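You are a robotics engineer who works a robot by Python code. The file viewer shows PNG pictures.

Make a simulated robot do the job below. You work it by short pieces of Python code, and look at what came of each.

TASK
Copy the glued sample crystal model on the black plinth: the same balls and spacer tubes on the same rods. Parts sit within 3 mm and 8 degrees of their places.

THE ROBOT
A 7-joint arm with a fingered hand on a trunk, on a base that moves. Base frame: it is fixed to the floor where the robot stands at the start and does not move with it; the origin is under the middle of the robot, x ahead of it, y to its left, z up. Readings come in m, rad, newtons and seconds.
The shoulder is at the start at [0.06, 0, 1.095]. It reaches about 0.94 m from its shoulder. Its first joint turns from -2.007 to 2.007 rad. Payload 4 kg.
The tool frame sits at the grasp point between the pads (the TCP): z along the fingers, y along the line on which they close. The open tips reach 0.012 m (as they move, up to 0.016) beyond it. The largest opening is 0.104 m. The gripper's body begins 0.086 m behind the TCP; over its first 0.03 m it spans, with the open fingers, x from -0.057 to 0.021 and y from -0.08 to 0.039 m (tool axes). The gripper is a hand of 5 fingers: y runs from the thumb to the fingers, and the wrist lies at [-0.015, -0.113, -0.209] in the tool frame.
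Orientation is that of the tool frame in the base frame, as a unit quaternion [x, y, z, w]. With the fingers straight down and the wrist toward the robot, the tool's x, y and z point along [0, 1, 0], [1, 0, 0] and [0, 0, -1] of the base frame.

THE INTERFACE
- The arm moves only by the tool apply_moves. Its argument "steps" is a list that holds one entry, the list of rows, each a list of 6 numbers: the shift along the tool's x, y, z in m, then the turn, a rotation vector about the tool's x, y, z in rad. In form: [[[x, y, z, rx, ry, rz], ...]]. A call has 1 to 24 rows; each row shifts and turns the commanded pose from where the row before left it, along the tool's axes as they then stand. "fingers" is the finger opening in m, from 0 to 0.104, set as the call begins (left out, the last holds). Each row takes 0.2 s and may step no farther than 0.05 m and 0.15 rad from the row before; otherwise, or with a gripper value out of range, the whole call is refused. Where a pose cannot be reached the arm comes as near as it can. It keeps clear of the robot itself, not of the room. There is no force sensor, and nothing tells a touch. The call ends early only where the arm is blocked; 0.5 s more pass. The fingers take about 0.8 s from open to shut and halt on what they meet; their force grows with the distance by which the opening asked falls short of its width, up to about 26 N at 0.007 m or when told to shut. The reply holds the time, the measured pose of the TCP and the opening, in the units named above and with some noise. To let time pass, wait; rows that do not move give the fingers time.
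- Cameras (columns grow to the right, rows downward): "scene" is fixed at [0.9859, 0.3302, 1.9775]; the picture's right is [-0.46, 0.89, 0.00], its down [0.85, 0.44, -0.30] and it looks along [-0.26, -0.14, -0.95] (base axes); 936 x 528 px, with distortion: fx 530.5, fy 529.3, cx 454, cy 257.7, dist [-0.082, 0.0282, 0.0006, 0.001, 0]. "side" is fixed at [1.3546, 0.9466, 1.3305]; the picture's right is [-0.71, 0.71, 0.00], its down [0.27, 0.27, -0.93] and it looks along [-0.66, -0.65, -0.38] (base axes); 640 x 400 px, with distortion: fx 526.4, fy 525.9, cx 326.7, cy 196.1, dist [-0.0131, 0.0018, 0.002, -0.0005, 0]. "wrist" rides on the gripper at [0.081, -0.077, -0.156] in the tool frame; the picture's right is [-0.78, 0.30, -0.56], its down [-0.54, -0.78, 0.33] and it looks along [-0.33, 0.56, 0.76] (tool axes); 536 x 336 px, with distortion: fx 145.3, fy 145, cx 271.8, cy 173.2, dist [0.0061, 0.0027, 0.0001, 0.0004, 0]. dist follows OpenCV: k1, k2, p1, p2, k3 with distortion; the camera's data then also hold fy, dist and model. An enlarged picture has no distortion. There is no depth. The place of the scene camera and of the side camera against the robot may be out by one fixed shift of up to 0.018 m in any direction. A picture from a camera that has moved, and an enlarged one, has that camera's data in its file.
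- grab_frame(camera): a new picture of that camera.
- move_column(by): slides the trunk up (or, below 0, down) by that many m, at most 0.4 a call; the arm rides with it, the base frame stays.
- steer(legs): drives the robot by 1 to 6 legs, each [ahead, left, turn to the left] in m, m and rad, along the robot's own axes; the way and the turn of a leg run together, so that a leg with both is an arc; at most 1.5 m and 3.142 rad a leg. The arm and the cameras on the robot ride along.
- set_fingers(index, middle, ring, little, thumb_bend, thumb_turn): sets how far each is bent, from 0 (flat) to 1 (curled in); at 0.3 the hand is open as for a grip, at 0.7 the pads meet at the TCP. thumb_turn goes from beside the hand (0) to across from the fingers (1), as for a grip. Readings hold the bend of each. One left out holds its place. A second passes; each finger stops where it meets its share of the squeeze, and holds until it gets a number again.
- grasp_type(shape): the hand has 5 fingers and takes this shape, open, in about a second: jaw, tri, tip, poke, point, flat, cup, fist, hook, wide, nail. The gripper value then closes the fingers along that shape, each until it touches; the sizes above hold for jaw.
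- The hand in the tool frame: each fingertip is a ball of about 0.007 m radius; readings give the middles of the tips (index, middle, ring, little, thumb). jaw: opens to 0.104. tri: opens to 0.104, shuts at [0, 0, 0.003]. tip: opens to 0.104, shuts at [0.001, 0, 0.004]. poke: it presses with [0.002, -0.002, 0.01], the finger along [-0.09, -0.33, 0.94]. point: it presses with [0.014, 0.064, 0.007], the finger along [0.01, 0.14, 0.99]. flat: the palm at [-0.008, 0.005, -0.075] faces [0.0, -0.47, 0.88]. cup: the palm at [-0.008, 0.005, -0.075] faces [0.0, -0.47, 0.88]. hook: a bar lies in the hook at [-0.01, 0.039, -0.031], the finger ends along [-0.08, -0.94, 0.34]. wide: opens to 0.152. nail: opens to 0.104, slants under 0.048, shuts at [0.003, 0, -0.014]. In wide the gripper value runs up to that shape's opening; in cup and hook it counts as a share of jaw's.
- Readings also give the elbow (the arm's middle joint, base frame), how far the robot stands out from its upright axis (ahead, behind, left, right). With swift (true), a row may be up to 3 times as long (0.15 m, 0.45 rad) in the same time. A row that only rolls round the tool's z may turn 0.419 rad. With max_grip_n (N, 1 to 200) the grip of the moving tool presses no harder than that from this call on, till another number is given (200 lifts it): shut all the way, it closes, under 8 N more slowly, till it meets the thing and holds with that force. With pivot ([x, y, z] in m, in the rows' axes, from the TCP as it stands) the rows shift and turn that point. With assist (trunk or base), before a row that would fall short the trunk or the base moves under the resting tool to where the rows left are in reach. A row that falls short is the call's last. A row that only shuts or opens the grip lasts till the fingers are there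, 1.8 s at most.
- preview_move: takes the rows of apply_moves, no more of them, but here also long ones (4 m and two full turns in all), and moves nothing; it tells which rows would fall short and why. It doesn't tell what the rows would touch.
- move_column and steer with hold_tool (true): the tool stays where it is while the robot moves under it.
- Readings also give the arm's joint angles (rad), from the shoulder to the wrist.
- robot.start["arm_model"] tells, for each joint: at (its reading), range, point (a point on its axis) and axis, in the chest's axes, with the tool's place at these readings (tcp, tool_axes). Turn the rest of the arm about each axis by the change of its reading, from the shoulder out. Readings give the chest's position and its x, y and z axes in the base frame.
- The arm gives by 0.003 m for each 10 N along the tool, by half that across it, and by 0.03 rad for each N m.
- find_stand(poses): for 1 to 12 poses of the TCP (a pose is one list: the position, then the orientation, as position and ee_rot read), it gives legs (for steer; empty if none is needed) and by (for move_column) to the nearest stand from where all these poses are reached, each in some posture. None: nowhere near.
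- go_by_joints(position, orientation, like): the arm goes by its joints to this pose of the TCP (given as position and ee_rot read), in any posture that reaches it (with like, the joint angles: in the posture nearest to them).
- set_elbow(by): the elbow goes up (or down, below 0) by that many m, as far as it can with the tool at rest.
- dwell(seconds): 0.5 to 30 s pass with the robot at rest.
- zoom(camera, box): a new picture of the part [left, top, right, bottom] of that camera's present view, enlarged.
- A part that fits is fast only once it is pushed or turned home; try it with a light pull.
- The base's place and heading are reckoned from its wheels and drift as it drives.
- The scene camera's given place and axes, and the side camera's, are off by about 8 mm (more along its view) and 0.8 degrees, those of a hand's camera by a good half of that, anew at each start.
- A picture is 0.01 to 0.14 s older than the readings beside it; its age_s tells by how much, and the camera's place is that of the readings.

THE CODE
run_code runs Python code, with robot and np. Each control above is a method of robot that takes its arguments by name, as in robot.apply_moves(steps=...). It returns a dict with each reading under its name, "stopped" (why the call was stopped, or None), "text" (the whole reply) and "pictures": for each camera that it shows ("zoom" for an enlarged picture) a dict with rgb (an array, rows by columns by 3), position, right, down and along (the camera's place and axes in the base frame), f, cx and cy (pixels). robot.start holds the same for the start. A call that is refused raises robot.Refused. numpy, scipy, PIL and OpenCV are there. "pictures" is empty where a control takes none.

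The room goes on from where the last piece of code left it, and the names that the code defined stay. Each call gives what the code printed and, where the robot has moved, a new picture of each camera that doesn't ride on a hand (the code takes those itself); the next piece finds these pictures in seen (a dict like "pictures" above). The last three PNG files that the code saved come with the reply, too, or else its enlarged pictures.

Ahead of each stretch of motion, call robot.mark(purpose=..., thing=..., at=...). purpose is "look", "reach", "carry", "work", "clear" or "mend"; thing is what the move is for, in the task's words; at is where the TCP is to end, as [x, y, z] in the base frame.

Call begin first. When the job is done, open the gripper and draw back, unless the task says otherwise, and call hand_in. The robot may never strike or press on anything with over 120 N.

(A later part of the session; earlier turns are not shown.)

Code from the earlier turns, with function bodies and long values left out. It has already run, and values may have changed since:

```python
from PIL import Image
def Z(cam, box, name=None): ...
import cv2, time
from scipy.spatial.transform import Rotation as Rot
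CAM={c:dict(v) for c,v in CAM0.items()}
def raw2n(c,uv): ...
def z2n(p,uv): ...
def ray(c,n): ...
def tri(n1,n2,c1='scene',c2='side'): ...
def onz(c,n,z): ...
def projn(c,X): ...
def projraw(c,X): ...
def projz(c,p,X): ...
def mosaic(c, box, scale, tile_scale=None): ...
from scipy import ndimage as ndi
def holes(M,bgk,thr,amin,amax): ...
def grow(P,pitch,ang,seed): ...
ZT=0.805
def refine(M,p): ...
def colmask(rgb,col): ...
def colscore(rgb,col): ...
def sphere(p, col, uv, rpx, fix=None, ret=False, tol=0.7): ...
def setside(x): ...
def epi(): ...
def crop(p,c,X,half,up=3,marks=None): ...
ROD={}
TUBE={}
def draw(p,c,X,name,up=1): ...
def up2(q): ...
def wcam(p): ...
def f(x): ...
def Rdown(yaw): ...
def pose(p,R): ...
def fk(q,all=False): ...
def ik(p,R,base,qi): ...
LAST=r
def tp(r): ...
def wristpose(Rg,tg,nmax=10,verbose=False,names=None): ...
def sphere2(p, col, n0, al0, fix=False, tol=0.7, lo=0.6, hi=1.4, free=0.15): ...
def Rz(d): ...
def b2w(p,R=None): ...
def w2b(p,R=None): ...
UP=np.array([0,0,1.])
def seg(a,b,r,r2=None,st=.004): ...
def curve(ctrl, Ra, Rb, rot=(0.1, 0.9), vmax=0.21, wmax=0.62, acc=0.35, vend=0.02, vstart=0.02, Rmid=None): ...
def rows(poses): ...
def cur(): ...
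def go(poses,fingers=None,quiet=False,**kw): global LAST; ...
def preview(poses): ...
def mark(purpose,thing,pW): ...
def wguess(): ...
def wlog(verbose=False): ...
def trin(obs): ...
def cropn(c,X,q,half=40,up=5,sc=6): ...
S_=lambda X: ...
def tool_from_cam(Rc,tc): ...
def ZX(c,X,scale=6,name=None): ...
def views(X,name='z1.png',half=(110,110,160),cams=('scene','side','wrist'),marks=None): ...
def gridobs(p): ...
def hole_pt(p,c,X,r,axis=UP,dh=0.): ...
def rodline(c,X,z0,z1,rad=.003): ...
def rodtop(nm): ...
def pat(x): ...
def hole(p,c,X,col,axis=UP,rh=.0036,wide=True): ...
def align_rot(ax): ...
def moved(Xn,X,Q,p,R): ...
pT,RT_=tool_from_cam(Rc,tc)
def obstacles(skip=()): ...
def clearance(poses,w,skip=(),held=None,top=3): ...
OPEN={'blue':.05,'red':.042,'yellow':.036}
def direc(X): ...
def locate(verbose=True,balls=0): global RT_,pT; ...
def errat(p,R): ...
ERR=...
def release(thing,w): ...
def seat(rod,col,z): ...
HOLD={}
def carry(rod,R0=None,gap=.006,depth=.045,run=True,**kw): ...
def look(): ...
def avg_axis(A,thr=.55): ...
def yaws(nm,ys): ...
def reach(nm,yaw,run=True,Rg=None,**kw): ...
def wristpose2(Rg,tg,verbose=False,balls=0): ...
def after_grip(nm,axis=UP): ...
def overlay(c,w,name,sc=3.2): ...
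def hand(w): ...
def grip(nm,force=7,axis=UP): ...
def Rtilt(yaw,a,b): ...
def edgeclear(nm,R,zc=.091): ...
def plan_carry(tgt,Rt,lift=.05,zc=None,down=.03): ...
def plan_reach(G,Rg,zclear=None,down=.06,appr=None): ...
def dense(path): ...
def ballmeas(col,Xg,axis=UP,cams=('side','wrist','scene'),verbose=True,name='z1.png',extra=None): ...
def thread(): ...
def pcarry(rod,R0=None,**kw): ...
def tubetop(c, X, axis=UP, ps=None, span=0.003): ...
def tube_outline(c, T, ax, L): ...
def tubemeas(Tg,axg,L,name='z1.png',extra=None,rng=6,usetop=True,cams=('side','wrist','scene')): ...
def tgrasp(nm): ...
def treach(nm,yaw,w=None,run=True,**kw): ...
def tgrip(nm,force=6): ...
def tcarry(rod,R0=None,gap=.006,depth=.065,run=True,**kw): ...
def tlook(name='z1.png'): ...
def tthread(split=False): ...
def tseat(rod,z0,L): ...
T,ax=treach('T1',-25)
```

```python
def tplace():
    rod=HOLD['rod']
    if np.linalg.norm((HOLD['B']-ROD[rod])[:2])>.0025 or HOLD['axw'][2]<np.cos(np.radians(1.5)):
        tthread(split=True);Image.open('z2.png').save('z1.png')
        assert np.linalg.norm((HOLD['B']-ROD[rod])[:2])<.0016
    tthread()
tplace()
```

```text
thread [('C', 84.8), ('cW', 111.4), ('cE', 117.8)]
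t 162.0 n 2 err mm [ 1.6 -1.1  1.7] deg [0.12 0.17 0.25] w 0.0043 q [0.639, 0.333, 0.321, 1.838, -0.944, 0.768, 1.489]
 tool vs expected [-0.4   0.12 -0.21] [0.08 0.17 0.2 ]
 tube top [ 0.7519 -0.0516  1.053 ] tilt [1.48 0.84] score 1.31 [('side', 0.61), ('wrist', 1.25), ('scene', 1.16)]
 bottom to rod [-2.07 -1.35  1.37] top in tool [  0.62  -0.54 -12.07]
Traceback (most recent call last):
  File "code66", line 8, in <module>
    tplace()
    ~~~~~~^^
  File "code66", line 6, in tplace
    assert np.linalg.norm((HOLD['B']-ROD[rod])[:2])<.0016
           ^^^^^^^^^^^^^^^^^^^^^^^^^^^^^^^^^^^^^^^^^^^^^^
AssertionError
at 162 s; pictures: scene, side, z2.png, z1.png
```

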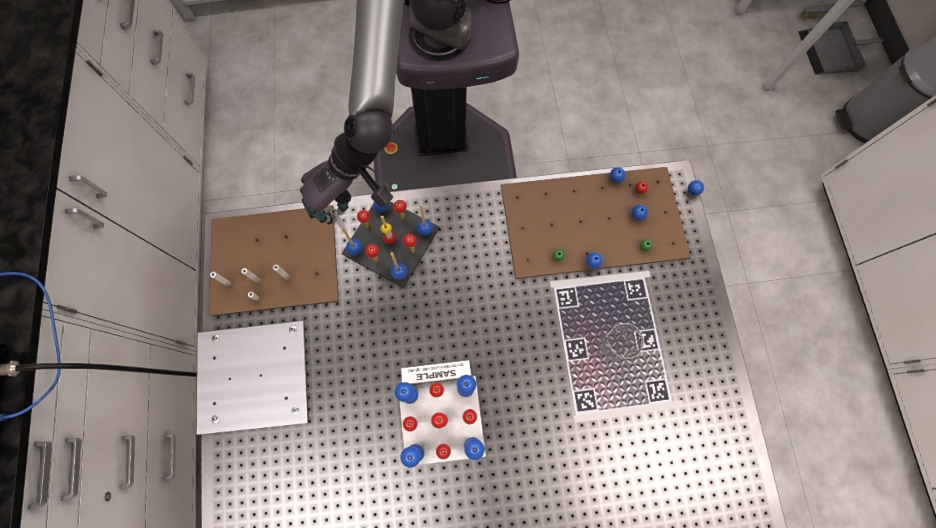

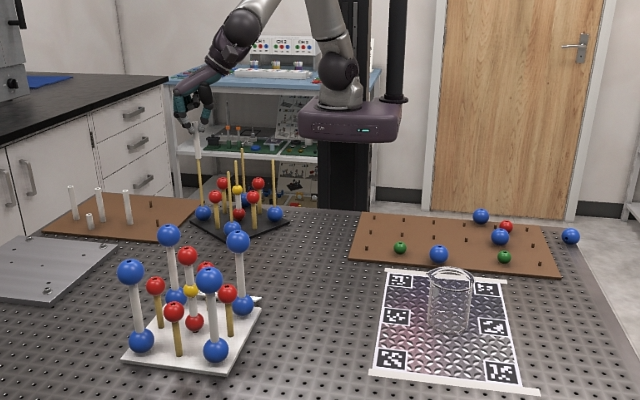

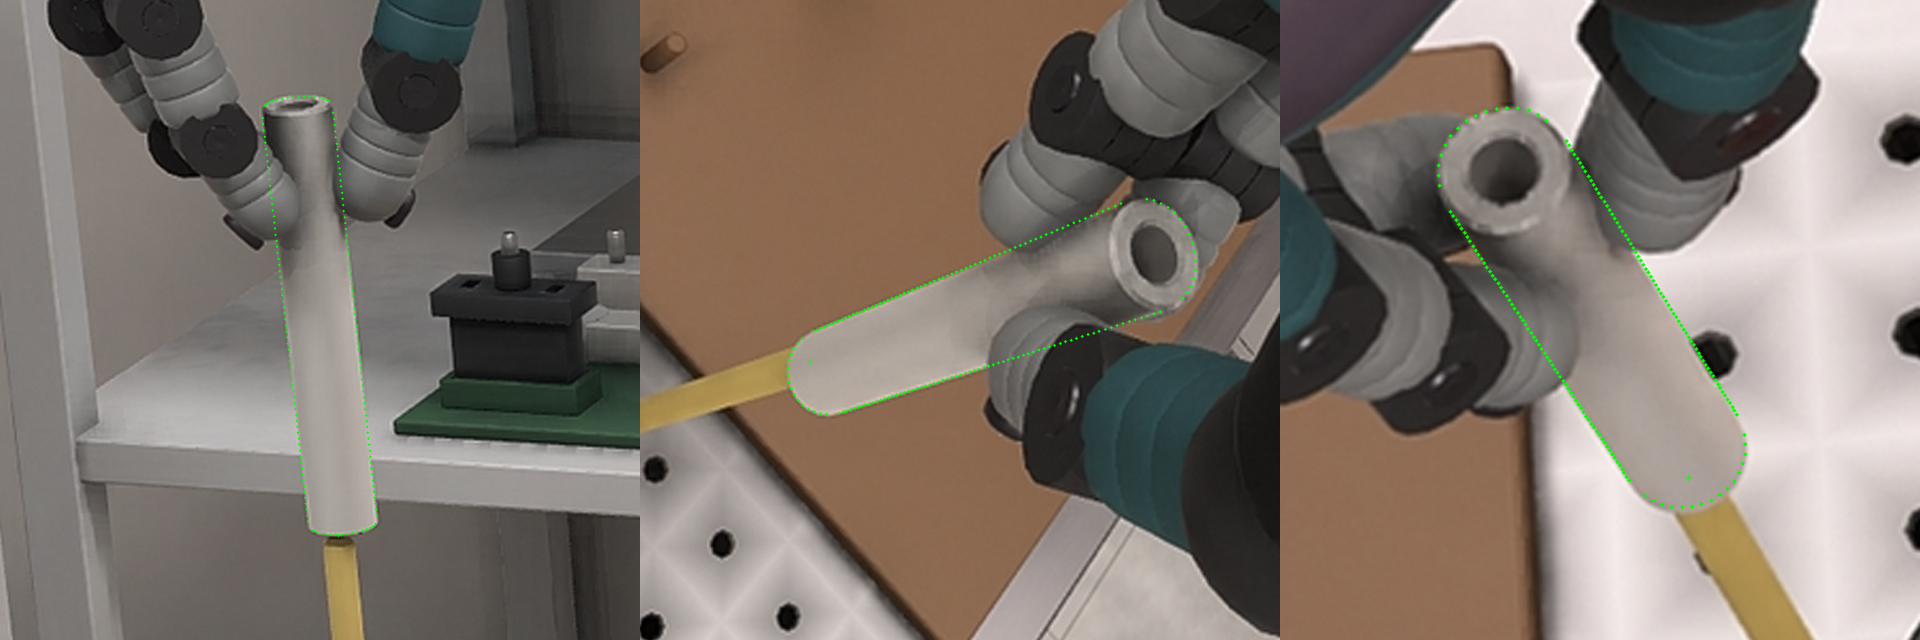

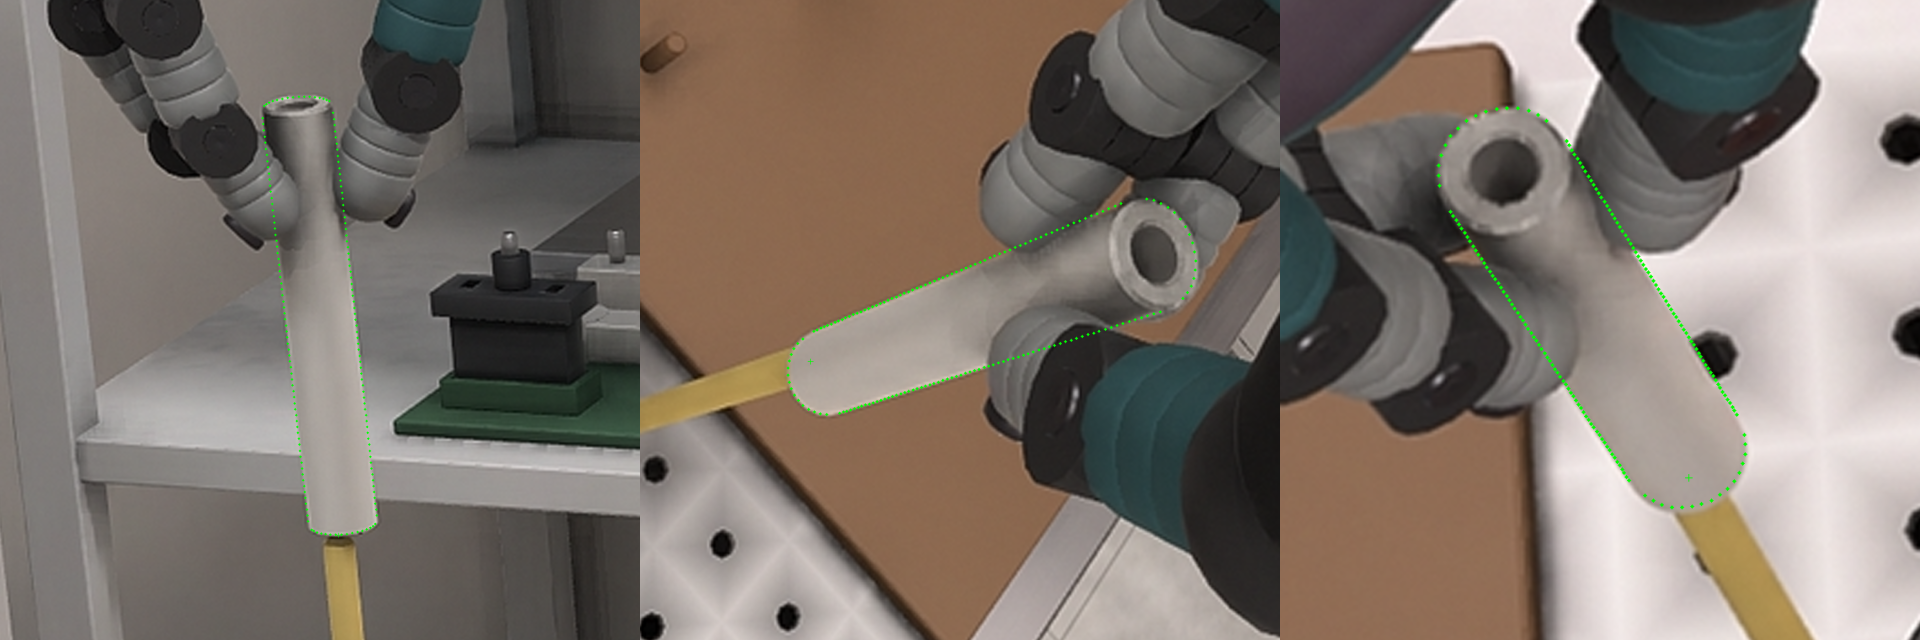

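```python
print(LAST['fingertips'],LAST['bend']);ERR.pop();tlook()
time.sleep(2);ERR.pop();tlook()
```

```text
[[0.0089, 0.0068, 0.0041], [-0.0093, 0.0061, 0.0039], [-0.0244, -0.0035, -0.0637], [-0.0361, -0.0058, -0.069], [0.0006, -0.0129, 0.0035]] [0.7, 0.7, 1.0, 1.0, 0.66, 1.0]
 tool vs expected [-0.4   0.13 -0.2 ] [0.08 0.17 0.2 ]
 tube top [ 0.7519 -0.0516  1.053 ] tilt [1.5  0.85] score 1.33 [('side', 0.64), ('wrist', 1.23), ('scene', 1.16)]
 bottom to rod [-2.08 -1.36  1.39] top in tool [  0.64  -0.52 -12.09]
 tool vs expected [-0.4   0.12 -0.2 ] [0.08 0.17 0.2 ]
 tube top [ 0.7519 -0.0516  1.053 ] tilt [1.51 0.88] score 1.31 [('side', 0.64), ('wrist', 1.23), ('scene', 1.16)]
 bottom to rod [-2.08 -1.37  1.39] top in tool [  0.68  -0.52 -12.08]
at 162 s; pictures: z1.png
```

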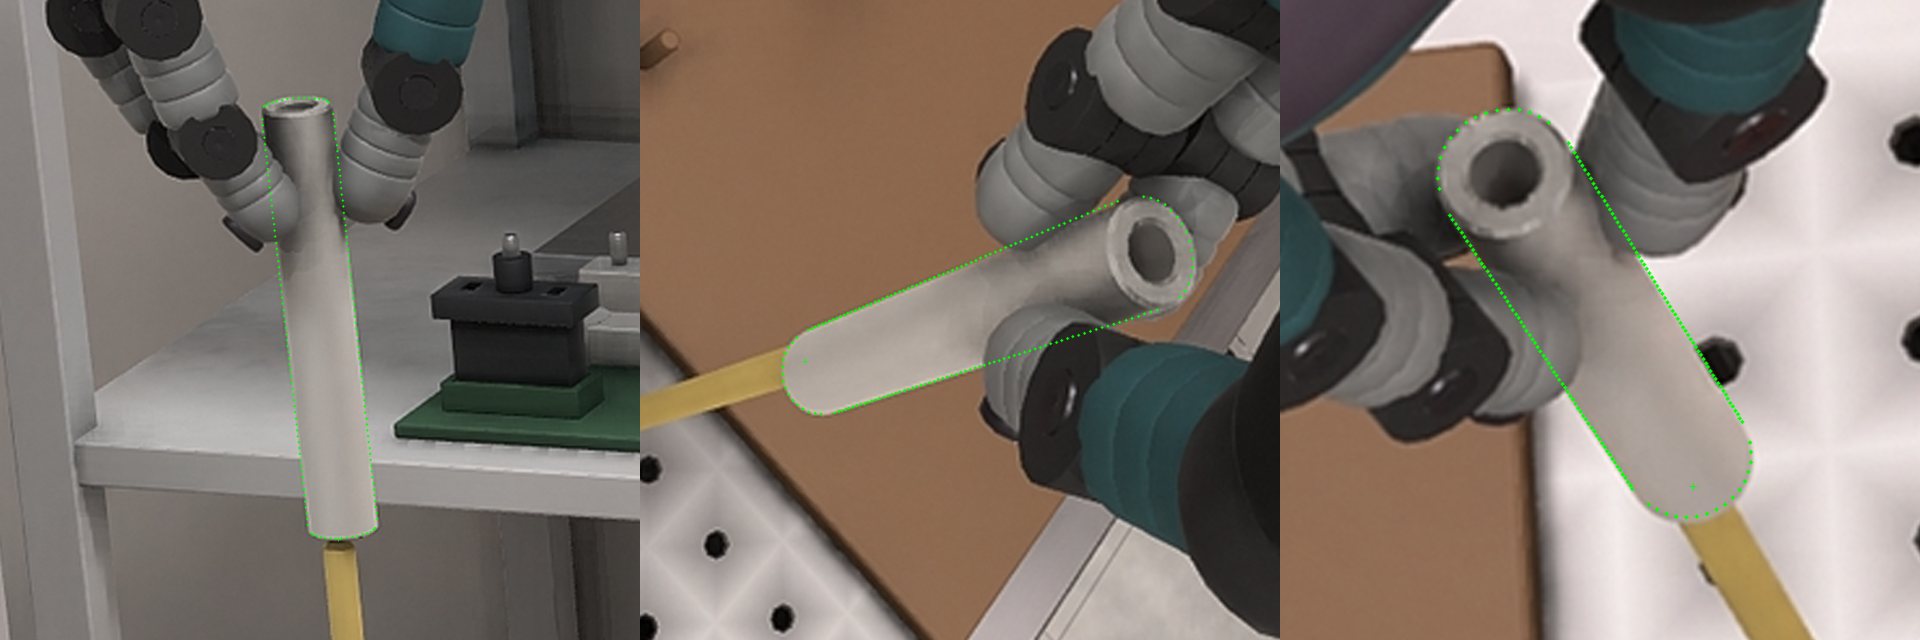

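```python
def tengage(dz=.004):
    rod=HOLD['rod'];B=HOLD['B'];p,R=cur();d=np.r_[(ROD[rod]-B)[:2],0];h=B[2]-ROD[rod][2]
    zs=([h-(h-.002)*.5,.002] if h>.003 else [h])+[-.0005,-dz]
    path=[(p+d*(.7 if i==0 and h>.003 else 1)+[0,0,z-h],R) for i,z in enumerate(zs)]
    mark('carry','spacer tube',path[-1][0]);go(path);tlook('z1.png')
tengage()
```

```text
t 162.9 n 3 err mm [ 1.6 -0.8  2.4] deg [0.12 0.17 0.25] w 0.0043 q [0.63, 0.347, 0.316, 1.836, -0.958, 0.761, 1.506]
 tool vs expected [-0.32  0.42 -0.36] [0.11 0.18 0.2 ]
 tube top [ 0.7537 -0.05    1.047 ] tilt [1.42 0.89] score 1.32 [('side', 0.71), ('wrist', 1.25), ('scene', 1.14)]
 bottom to rod [-0.17  0.19 -4.55] top in tool [  0.45  -0.62 -11.79]
at 163 s; pictures: scene, side, z1.png
```

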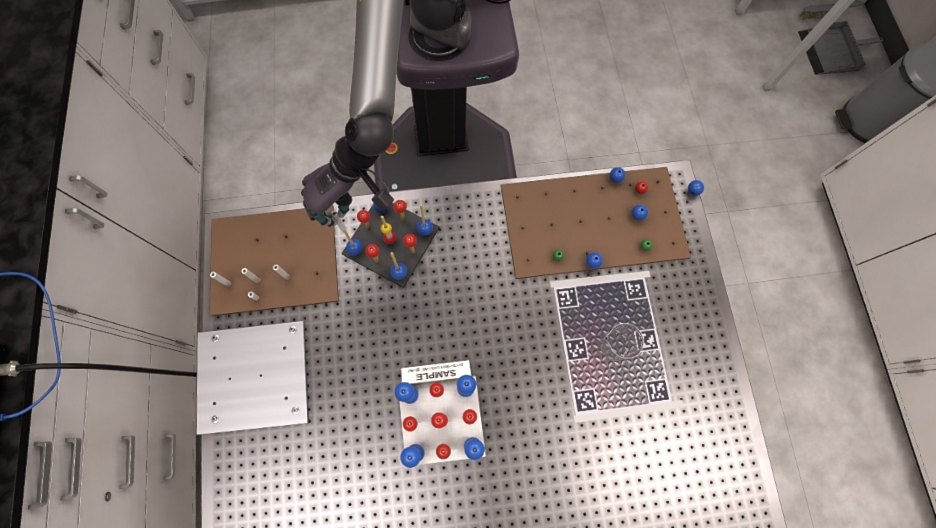

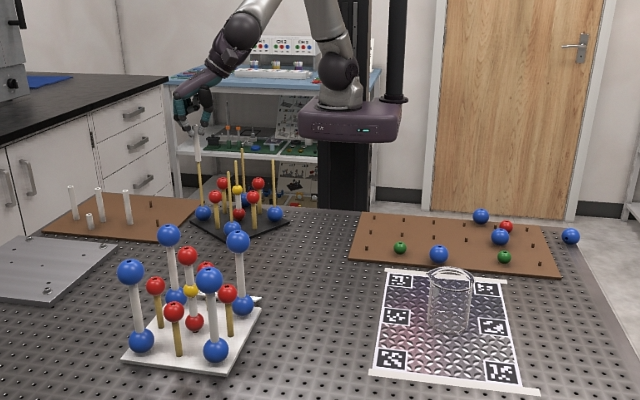

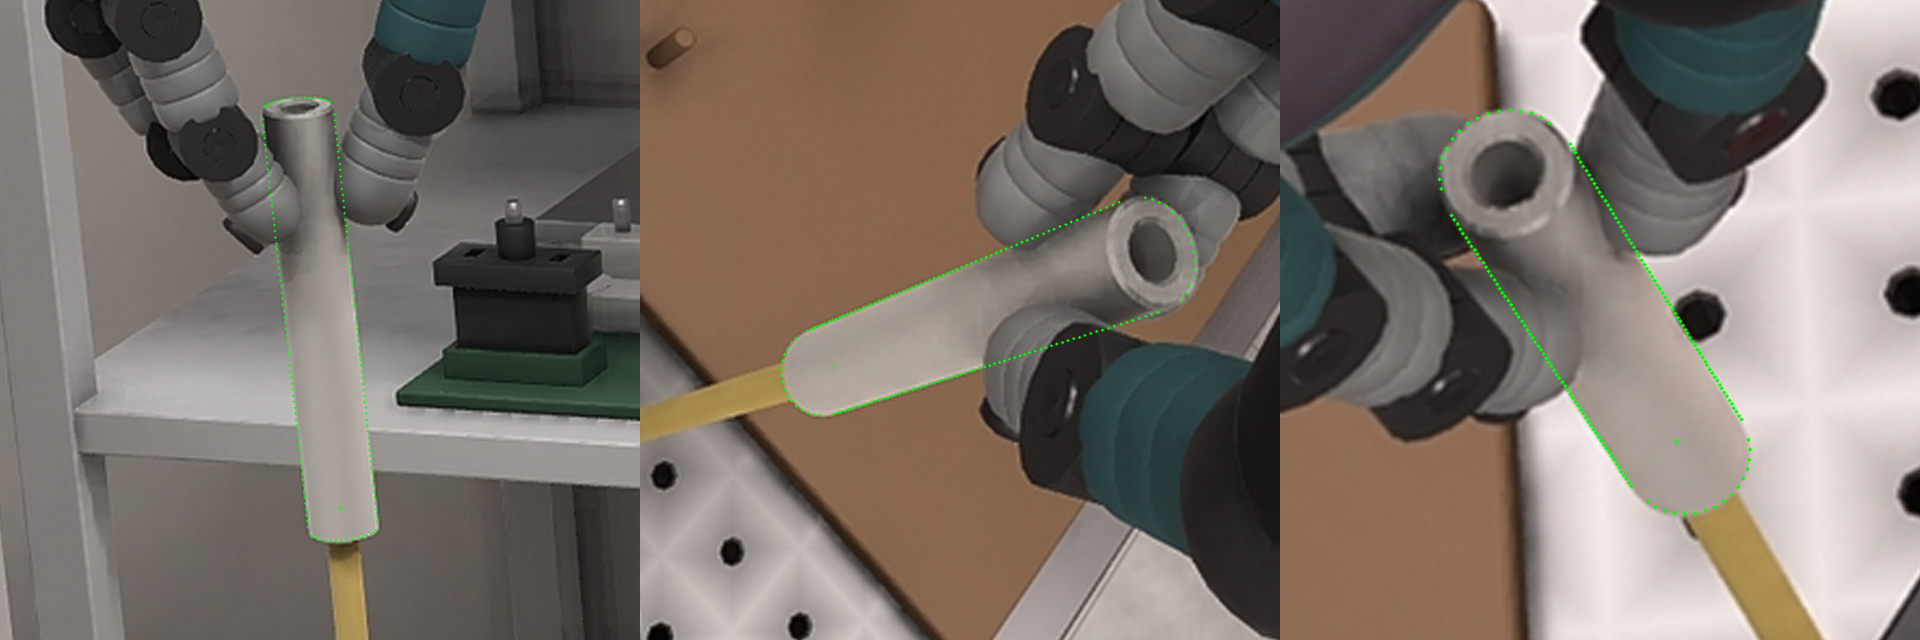

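```python
def tslide():
    rod=HOLD['rod'];B=HOLD['B'];Q=align_rot(HOLD['axw']);p,R=cur();h=B[2]-ROD[rod][2];z1=-HOLD['depth']
    assert np.linalg.norm((B-ROD[rod])[:2])<.001 and h<-.002 and Rot.from_matrix(Q).magnitude()<.13
    zs=[h-.002,h-.008];n=max(1,int(np.ceil((zs[-1]-z1)/.015)));u=np.linspace(0,1,n+1)[1:];zs+=list(zs[-1]+(z1-zs[-1])*(.5*u+.5*np.sin(u*np.pi/2)))
    path=[moved(ROD[rod]+[0,0,z],B,Q,p,R) for z in zs]
    cl=clearance([(a+pT-p,b) for a,b in path[-2:]],.036,skip=[rod]);print(' slide',cl);assert cl[0][1]>2
    mark('carry','spacer tube',path[-1][0]);go(path);tlook('z2.png');assert np.linalg.norm(HOLD['B']-ROD[rod]-[0,0,z1])<.004
tslide();release('spacer tube',OPEN['tube']);tseat('cS',ZT+.046,.0837)
T,ax=treach('T2',-25);print((T-TUBE['T2'])*1e3);tgrip('T2')
```

```text
slide [('eSW', 31.4), ('C', 32.1), ('eSE', 38.4)]
t 165.2 n 9 err mm [ 1.4 -1.5  1.9] deg [ 0.04 -0.05  0.27] w 0.0029 q [0.552, 0.543, 0.216, 1.936, -1.34, 0.599, 1.962]
 tool vs expected [0.15 0.45 0.29] [-0.11  0.09  0.23]
 tube top [ 0.7521 -0.0516  0.9435] tilt [-0.14  0.08] score 1.56 [('side', 0.61), ('wrist', 0.75), ('scene', 0.56)]
 bottom to rod [   0.5    -0.28 -108.16] top in tool [  0.08  -0.33 -11.39]
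t 166.7 n 2 err mm [ 1.4 -1.6  1.9] deg [ 0.04 -0.05  0.27] w 0.0309 q [0.553, 0.543, 0.216, 1.936, -1.34, 0.599, 1.963]
reach T2 11 [('cS', 7.7), ('T2', 9.0), ('T3', 18.6), ('C', 34.3)]
t 170.2 n 11 err mm [ 1.7 -0.4  0.9] deg [ 0.16 -0.03 -0.13] w 0.0308 q [0.796, 0.859, 0.18, 1.489, -1.11, 0.354, 1.29]
 tool vs expected [0.07 0.88 0.17] [ 0.38 -0.13 -0.08]
 grasp point in tool [-1.53  0.6   3.94]
 tube top [ 0.8833 -0.1598  0.8966] tilt [-0.02  0.04] score 1.13 [('side', 0.56), ('wrist', 1.3), ('scene', 1.23)]
[-0.0384 -0.3045 -0.205 ]
t 172.4 n 4 err mm [ 1.7 -0.   1. ] deg [ 0.16 -0.03 -0.13] w 0.0036 q [0.796, 0.859, 0.18, 1.489, -1.112, 0.354, 1.29]
 tips [[0.0088, 0.0044, 0.0038], [-0.0083, 0.011, 0.0047]] [0.0002, -0.0098, 0.0032]
 tube top [ 0.8846 -0.1609  0.8971] tilt [ 1.17 -0.93] score 1.08 [('side', 0.54), ('wrist', 1.24), ('scene', 1.24)]
 moved [ 1.24 -1.38  0.37] top in tool [ -1.7    2.21 -10.23]
at 172 s; pictures: scene, side, z2.png, z3.png, z1.png
```

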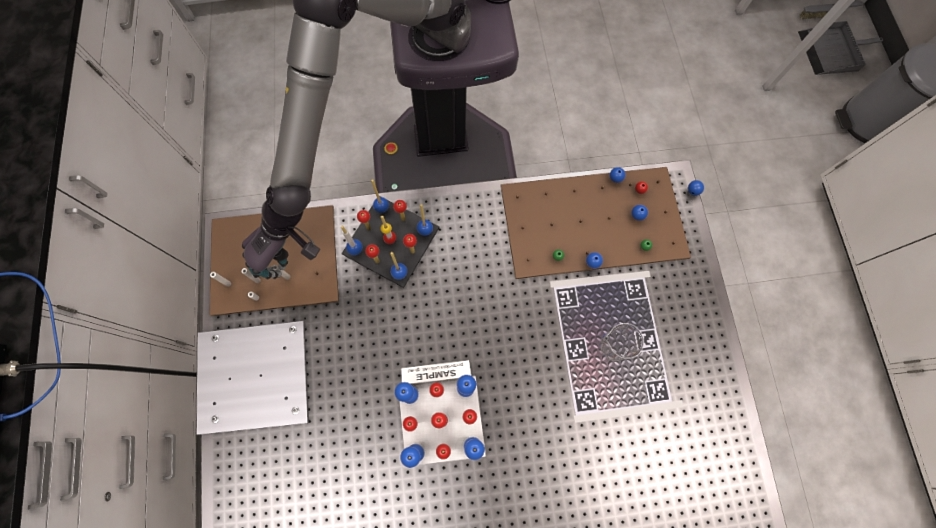

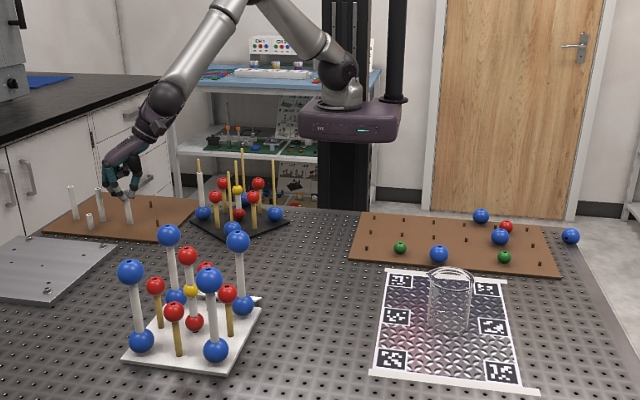

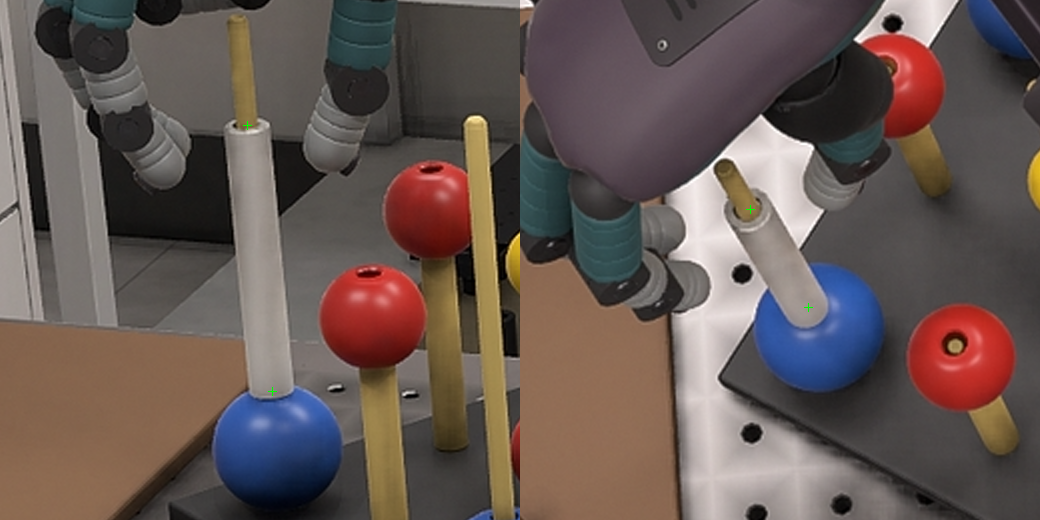

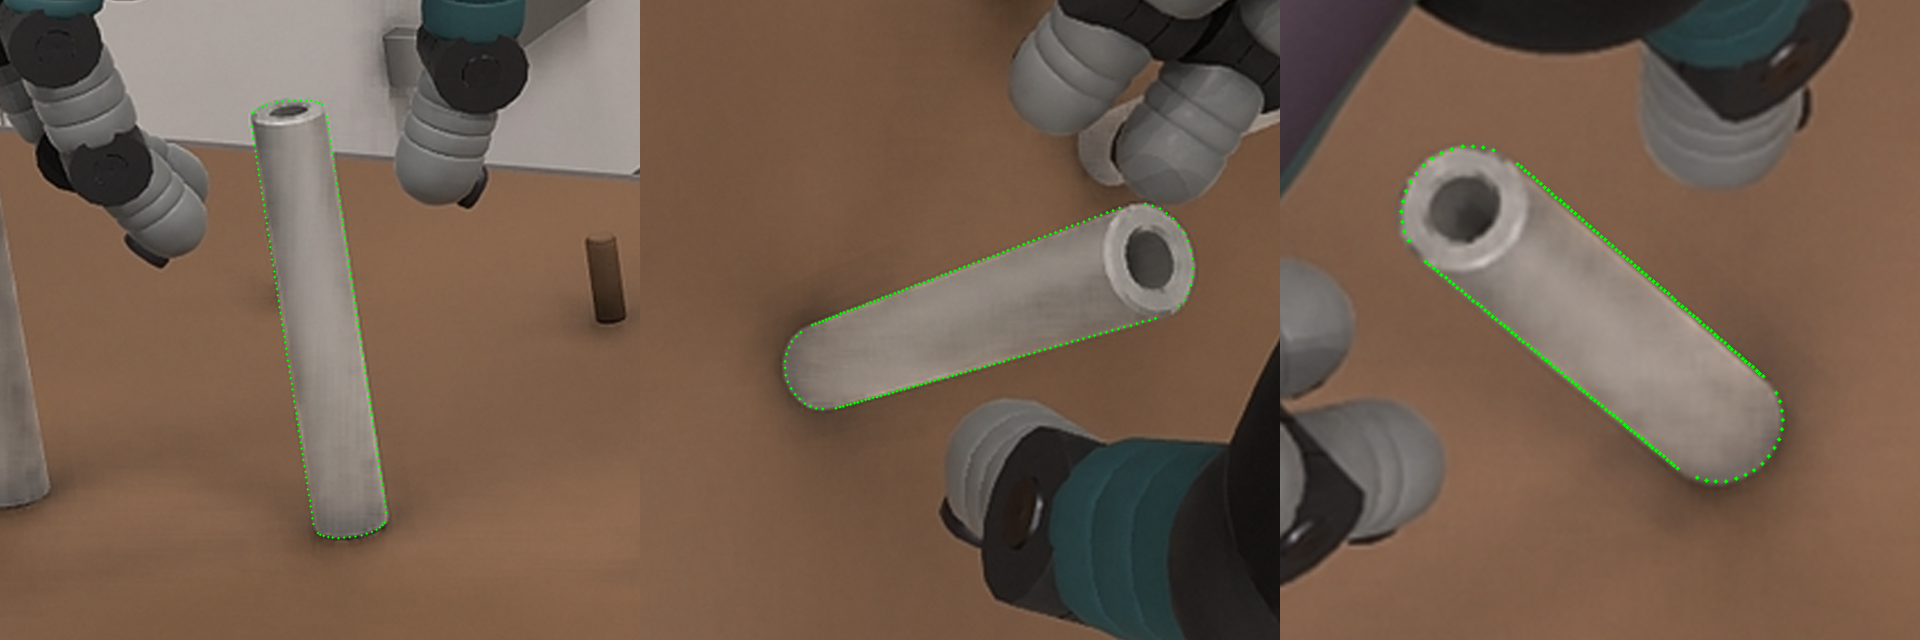

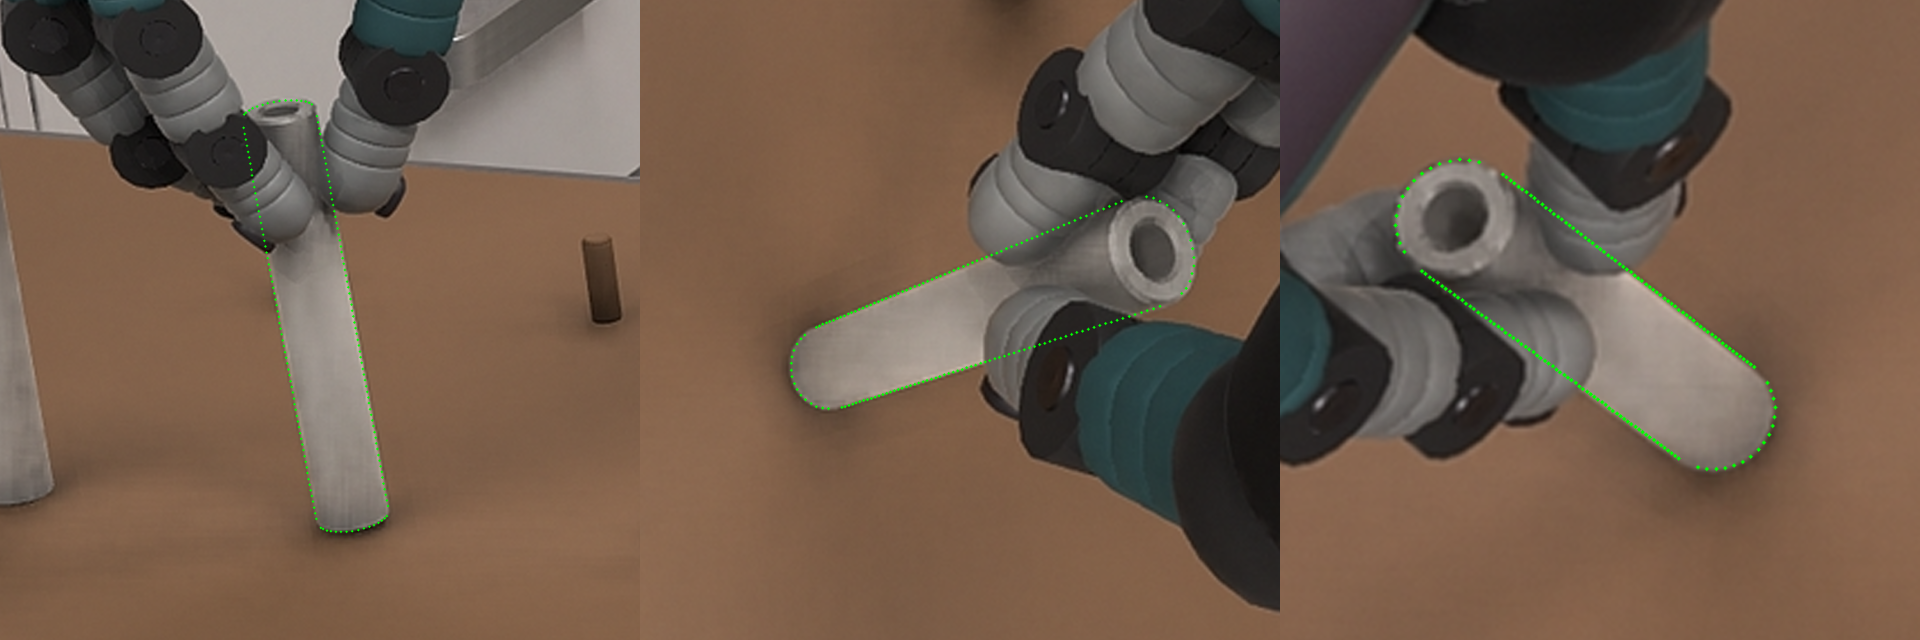

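```python
def tengage(dz=.004):
    rod=HOLD['rod'];B=HOLD['B'];p,R=cur();d=np.r_[(ROD[rod]-B)[:2],0];h=B[2]-ROD[rod][2]
    assert np.linalg.norm(d)<.012 and h>.0008
    st=([(.5,h-(h-.002)*.25),(.95,h-(h-.002)*.65),(1,.002)] if h>.003 else [(1,h)])+[(1,-.0005),(1,-dz)]
    path=[(p+d*u+[0,0,z-h],R) for u,z in st]
    mark('carry','spacer tube',path[-1][0]);go(path);tlook('z3.png')
tcarry('cW',depth=.108,lift=.16,down=.03,gap=.007)
```

```text
carry cW 14 [('cW', 4.0), ('T3', 40.6), ('table', 41.2), ('cS', 57.6)] [('eSW', 28.7), ('eNW', 37.3), ('C', 60.5)]
t 176.4 n 14 err mm [ 1.9 -2.1  0.6] deg [-0.05  0.26 -0.02] w 0.0032 q [0.766, 0.007, 0.513, 2.192, -0.874, 0.735, 1.571]
 tool vs expected [ 0.86 -0.15 -0.11] [-0.01  0.29  0.11]
 tube top [ 0.6325 -0.0481  1.0597] tilt [1.73 0.47] score 1.14 [('side', 0.51), ('wrist', 1.16), ('scene', 0.93)]
 bottom to rod [-1.78  0.05  8.1 ] top in tool [ -1.07   1.58 -11.43]
at 176 s; pictures: scene, side, z1.png
```

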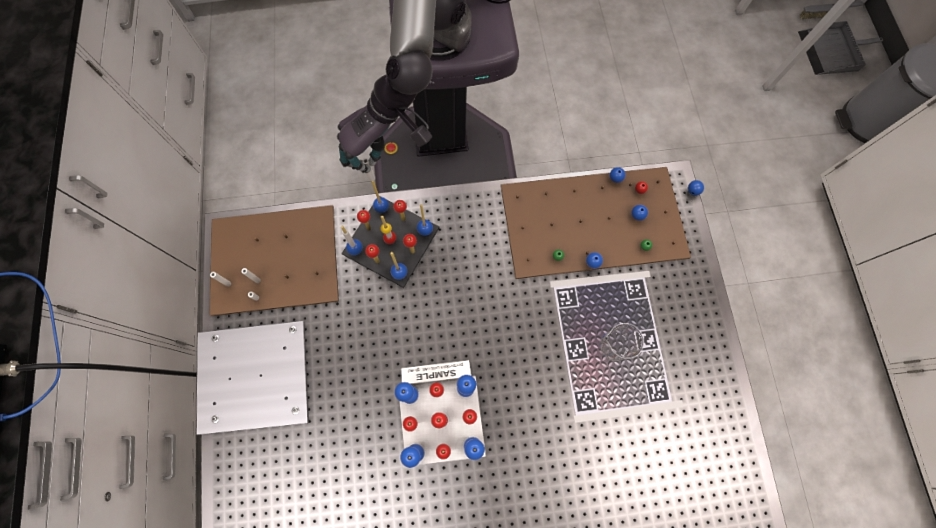

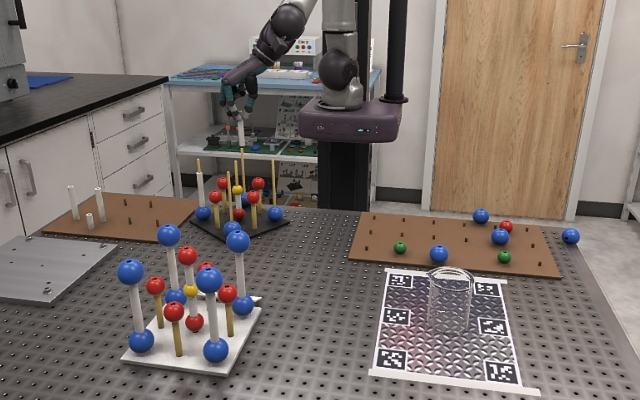

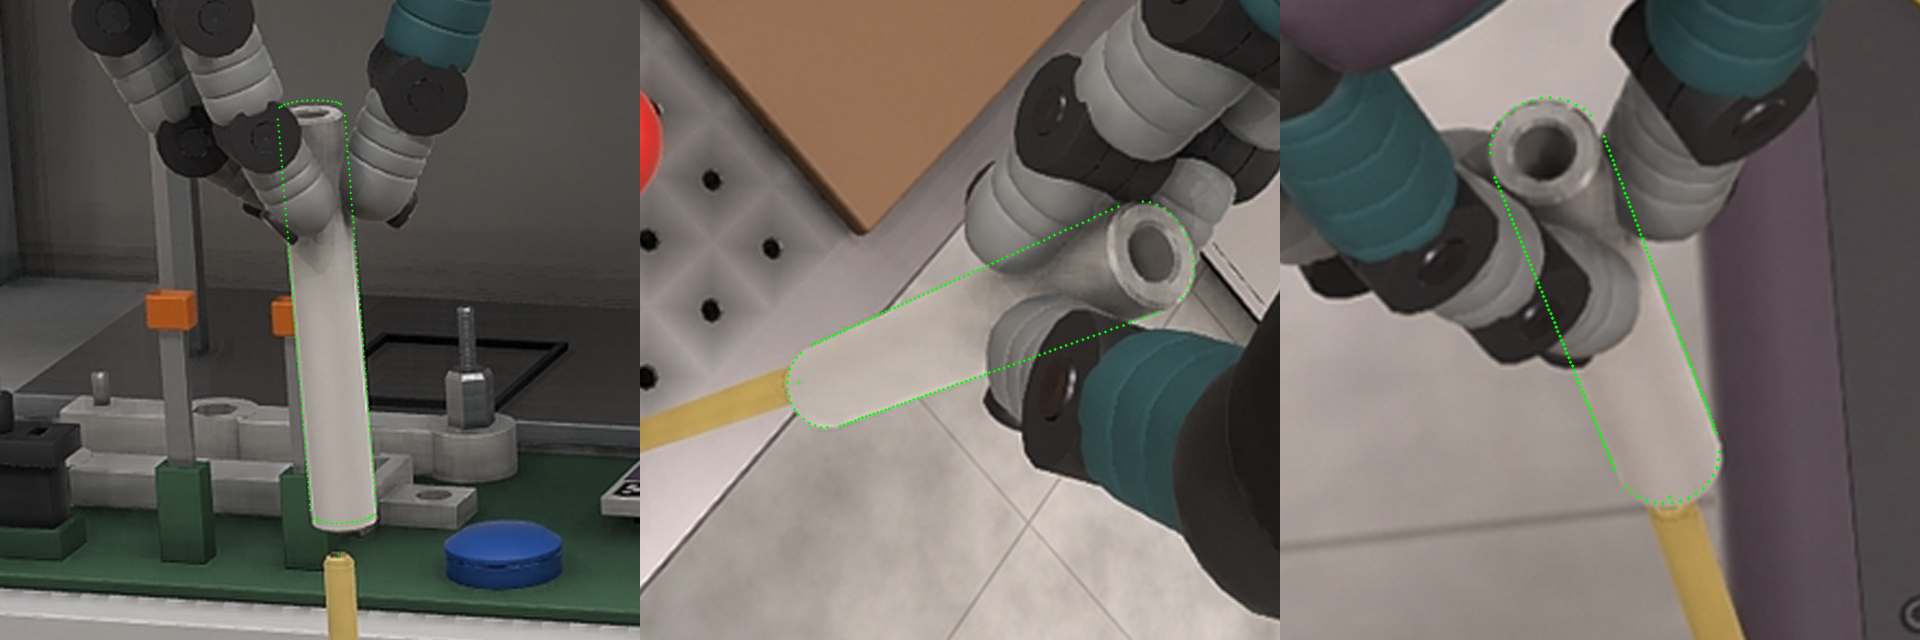

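```python
from scipy.optimize import minimize
def tubemeas(Tg,axg,L,name='z1.png',extra=None,rng=6,usetop=True,cams=('side','wrist','scene')):
    mid=Tg-axg*L/2;ps={c:ZX(c,mid,{'side':6 if L<.05 else 5.5,'scene':6,'wrist':5}[c]) for c in cams}
    tops=[(c,tubetop(c,Tg,axg,ps[c],.004)) for c in cams] if usetop else []
    good=[(c,o[0]) for c,o in tops if o[1]>.72]
    T=Tg.copy()
    if len(good)>1: T,e=trin(good)
    IM={c:ndi.gaussian_filter(ps[c]['rgb'].astype(np.float32),(.6,.6,0)) for c in cams}
    def escore(T,ax,d):
        tot=0
        for c in cams:
            P,N=tube_outline(c,T,ax,L);a=projz(c,ps[c],P);n=projz(c,ps[c],P+N*1e-3)-a;n/=np.linalg.norm(n,axis=1)[:,None]
            v=[np.stack([ndi.map_coordinates(IM[c][...,i],[q[:,1],q[:,0]],order=1,mode='nearest') for i in range(3)],1) for q in(a-d*n,a+d*n)]
            grey=np.exp(-((v[0].max(1)-v[0].min(1))/(v[0].mean(1)+10)/.3)**2);s=np.tanh(np.linalg.norm(v[0]-v[1],axis=1)/70)*grey
            tot+=.6*s[:-32].mean()+.25*s[-32:-16].mean()+.15*s[-16:].mean()
        return tot
    e1=np.cross(axg,[1,.2,.1]);e1/=np.linalg.norm(e1);e2=np.cross(axg,e1)
    mk=lambda u:(axg+u[0]*e1+u[1]*e2)/np.linalg.norm(axg+u[0]*e1+u[1]*e2)
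    g=np.radians(np.arange(-rng,rng+.1,.5 if L>.05 else 1));u=max(((a,b) for a in g for b in g),key=lambda u:escore(T,mk(u),1.6))
    def cost(x):
        Tn=T+x[:3]*1e-3;pen=sum(np.sum(((projn(c,Tn)[0]-n)*np.linalg.norm(Tn-CAM[c]['t'])*1e3)**2) for c,n in good)
        return -escore(Tn,mk(np.array(u)+x[3:]*1e-3/L),1.0)+.12*pen+.003*x[:3]@x[:3]
    dr=(CAM['wrist']['t']-T)/np.linalg.norm(CAM['wrist']['t']-T)+(CAM['scene']['t']-T)/np.linalg.norm(CAM['scene']['t']-T);dr/=np.linalg.norm(dr)
    s=min((minimize(cost,x0,method='Nelder-Mead',options=dict(initial_simplex=x0+np.vstack([np.zeros(5),.35*np.eye(5)]),xatol=.03,fatol=3e-4)) for x0 in [np.r_[dr*a,0,0] for a in(-1.4,0,1.4)]),key=lambda s:s.fun)
    T=T+s.x[:3]*1e-3;ax=mk(np.array(u)+s.x[3:]*1e-3/L)
    print(' tube top',T,'tilt',np.degrees(ax[:2]).round(2),'score %.2f'%escore(T,ax,.9),[(c,round(float(o[1]),2)) for c,o in tops])
    if name:
        ims=[]
        for c in cams:
            half=int(min(165,max(80,np.abs(projz(c,ps[c],[T,T-ax*L])-projz(c,ps[c],mid)).max()+50)))
            im=crop(ps[c],c,mid,half,4,extra);P,_=tube_outline(c,T,ax,L)
            for q in (projz(c,ps[c],P)-projz(c,ps[c],mid)+half)*4: cv2.circle(im,(int(round(q[0])),int(round(q[1]))),2,(0,255,0),-1)
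            ims.append(cv2.resize(im,(640,640),interpolation=cv2.INTER_AREA))
        Image.fromarray(np.hstack(ims)).save(name)
    return T,ax
ERR.pop();tlook()
```

```text
tool vs expected [ 0.9  -0.02 -0.02] [-0.04  0.3   0.11]
 tube top [ 0.6324 -0.0488  1.0585] tilt [ 1.65 -0.02] score 1.32 [('side', 0.43), ('wrist', 1.13), ('scene', 0.91)]
 bottom to rod [-1.79  0.06  6.89] top in tool [ -1.84   1.91 -10.12]
at 176 s; pictures: z1.png
```

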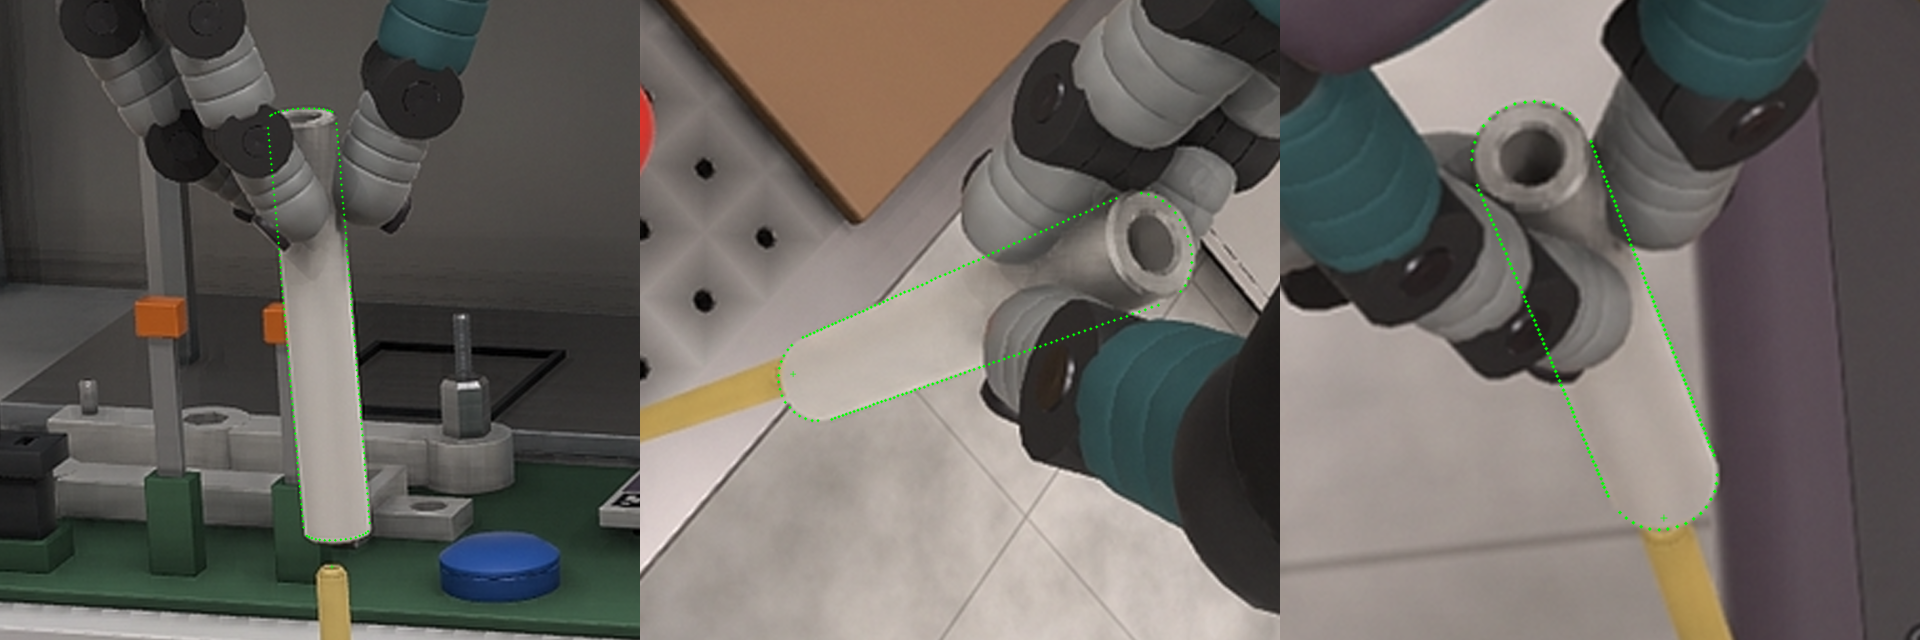

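```python
tengage();tslide();release('spacer tube',OPEN['tube']);tseat('cW',ZT+.046,.0837)
T,ax=treach('T3',-25);print((T-TUBE['T3'])*1e3);tgrip('T3')
```

```text
t 177.8 n 5 err mm [ 0.3 -1.2  1.8] deg [ 0.1   0.21 -0.02] w 0.0018 q [0.759, 0.037, 0.513, 2.204, -0.927, 0.723, 1.63]
 tool vs expected [-0.01  0.65  0.02] [0.  0.3 0.1]
 tube top [ 0.6337 -0.0482  1.0472] tilt [0.94 0.78] score 1.36 [('side', 0.42), ('wrist', 1.08), ('scene', 0.92)]
 bottom to rod [ 0.58 -0.44 -4.42] top in tool [-1.81  1.9  -9.77]
 slide [('eSW', 28.9), ('eNW', 37.3), ('C', 61.0)]
t 180.1 n 9 err mm [ 1.1 -2.3  1.4] deg [-0.28  0.06  0.15] w 0.0014 q [0.721, 0.353, 0.508, 2.311, -1.525, 0.693, 2.283]
 tool vs expected [ 1.11 -0.13 -0.2 ] [-0.12  0.16  0.09]
 tube top [ 0.6321 -0.0492  0.9436] tilt [-0.13  0.11] score 1.50 [('side', 0.37), ('wrist', 0.53), ('scene', 0.54)]
 bottom to rod [   0.52   -0.51 -108.01] top in tool [ -1.69   1.95 -10.39]
t 181.9 n 2 err mm [ 1.8 -1.8  1.4] deg [-0.28  0.06  0.15] w 0.0315 q [0.721, 0.353, 0.506, 2.313, -1.531, 0.691, 2.288]
reach T3 14 [('T3', 8.9), ('cW', 9.7), ('T4', 18.4), ('S2', 29.7)]
t 186.0 n 14 err mm [ 2.8 -1.4  2.7] deg [-0.1  -0.06  0.03] w 0.0314 q [1.018, 0.997, 0.417, 1.279, -1.136, 0.468, 1.068]
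 landmarks: holes 11 balls []
 landmarks: holes 11 balls []
 tool vs expected [ 1.17 -1.29 -2.05] [ 0.9   0.43 -0.1 ]
 grasp point in tool [-0.03 -1.3   1.76]
 tube top [ 0.9228 -0.217   0.8968] tilt [0.05 0.42] score 1.17 [('side', 0.45), ('wrist', 1.28), ('scene', 1.22)]
[0.0506 0.5053 0.1744]
t 187.3 n 4 err mm [ 2.6 -0.5  2.8] deg [-0.1  -0.06  0.03] w 0.0048 q [1.014, 0.99, 0.412, 1.29, -1.138, 0.464, 1.079]
 tips [[0.0085, 0.0065, 0.0054], [-0.0085, 0.011, 0.0042]] [0.0007, -0.0119, 0.0024]
 landmarks: holes 9 balls []
 tube top [ 0.9209 -0.2172  0.895 ] tilt [-1.05  1.07] score 0.94 [('side', 0.52), ('wrist', 1.26), ('scene', 1.23)]
 moved [-1.86  0.38 -1.54] top in tool [ -0.64  -0.3  -10.81]
at 187 s; pictures: scene, side, z2.png, z3.png, z1.png
```

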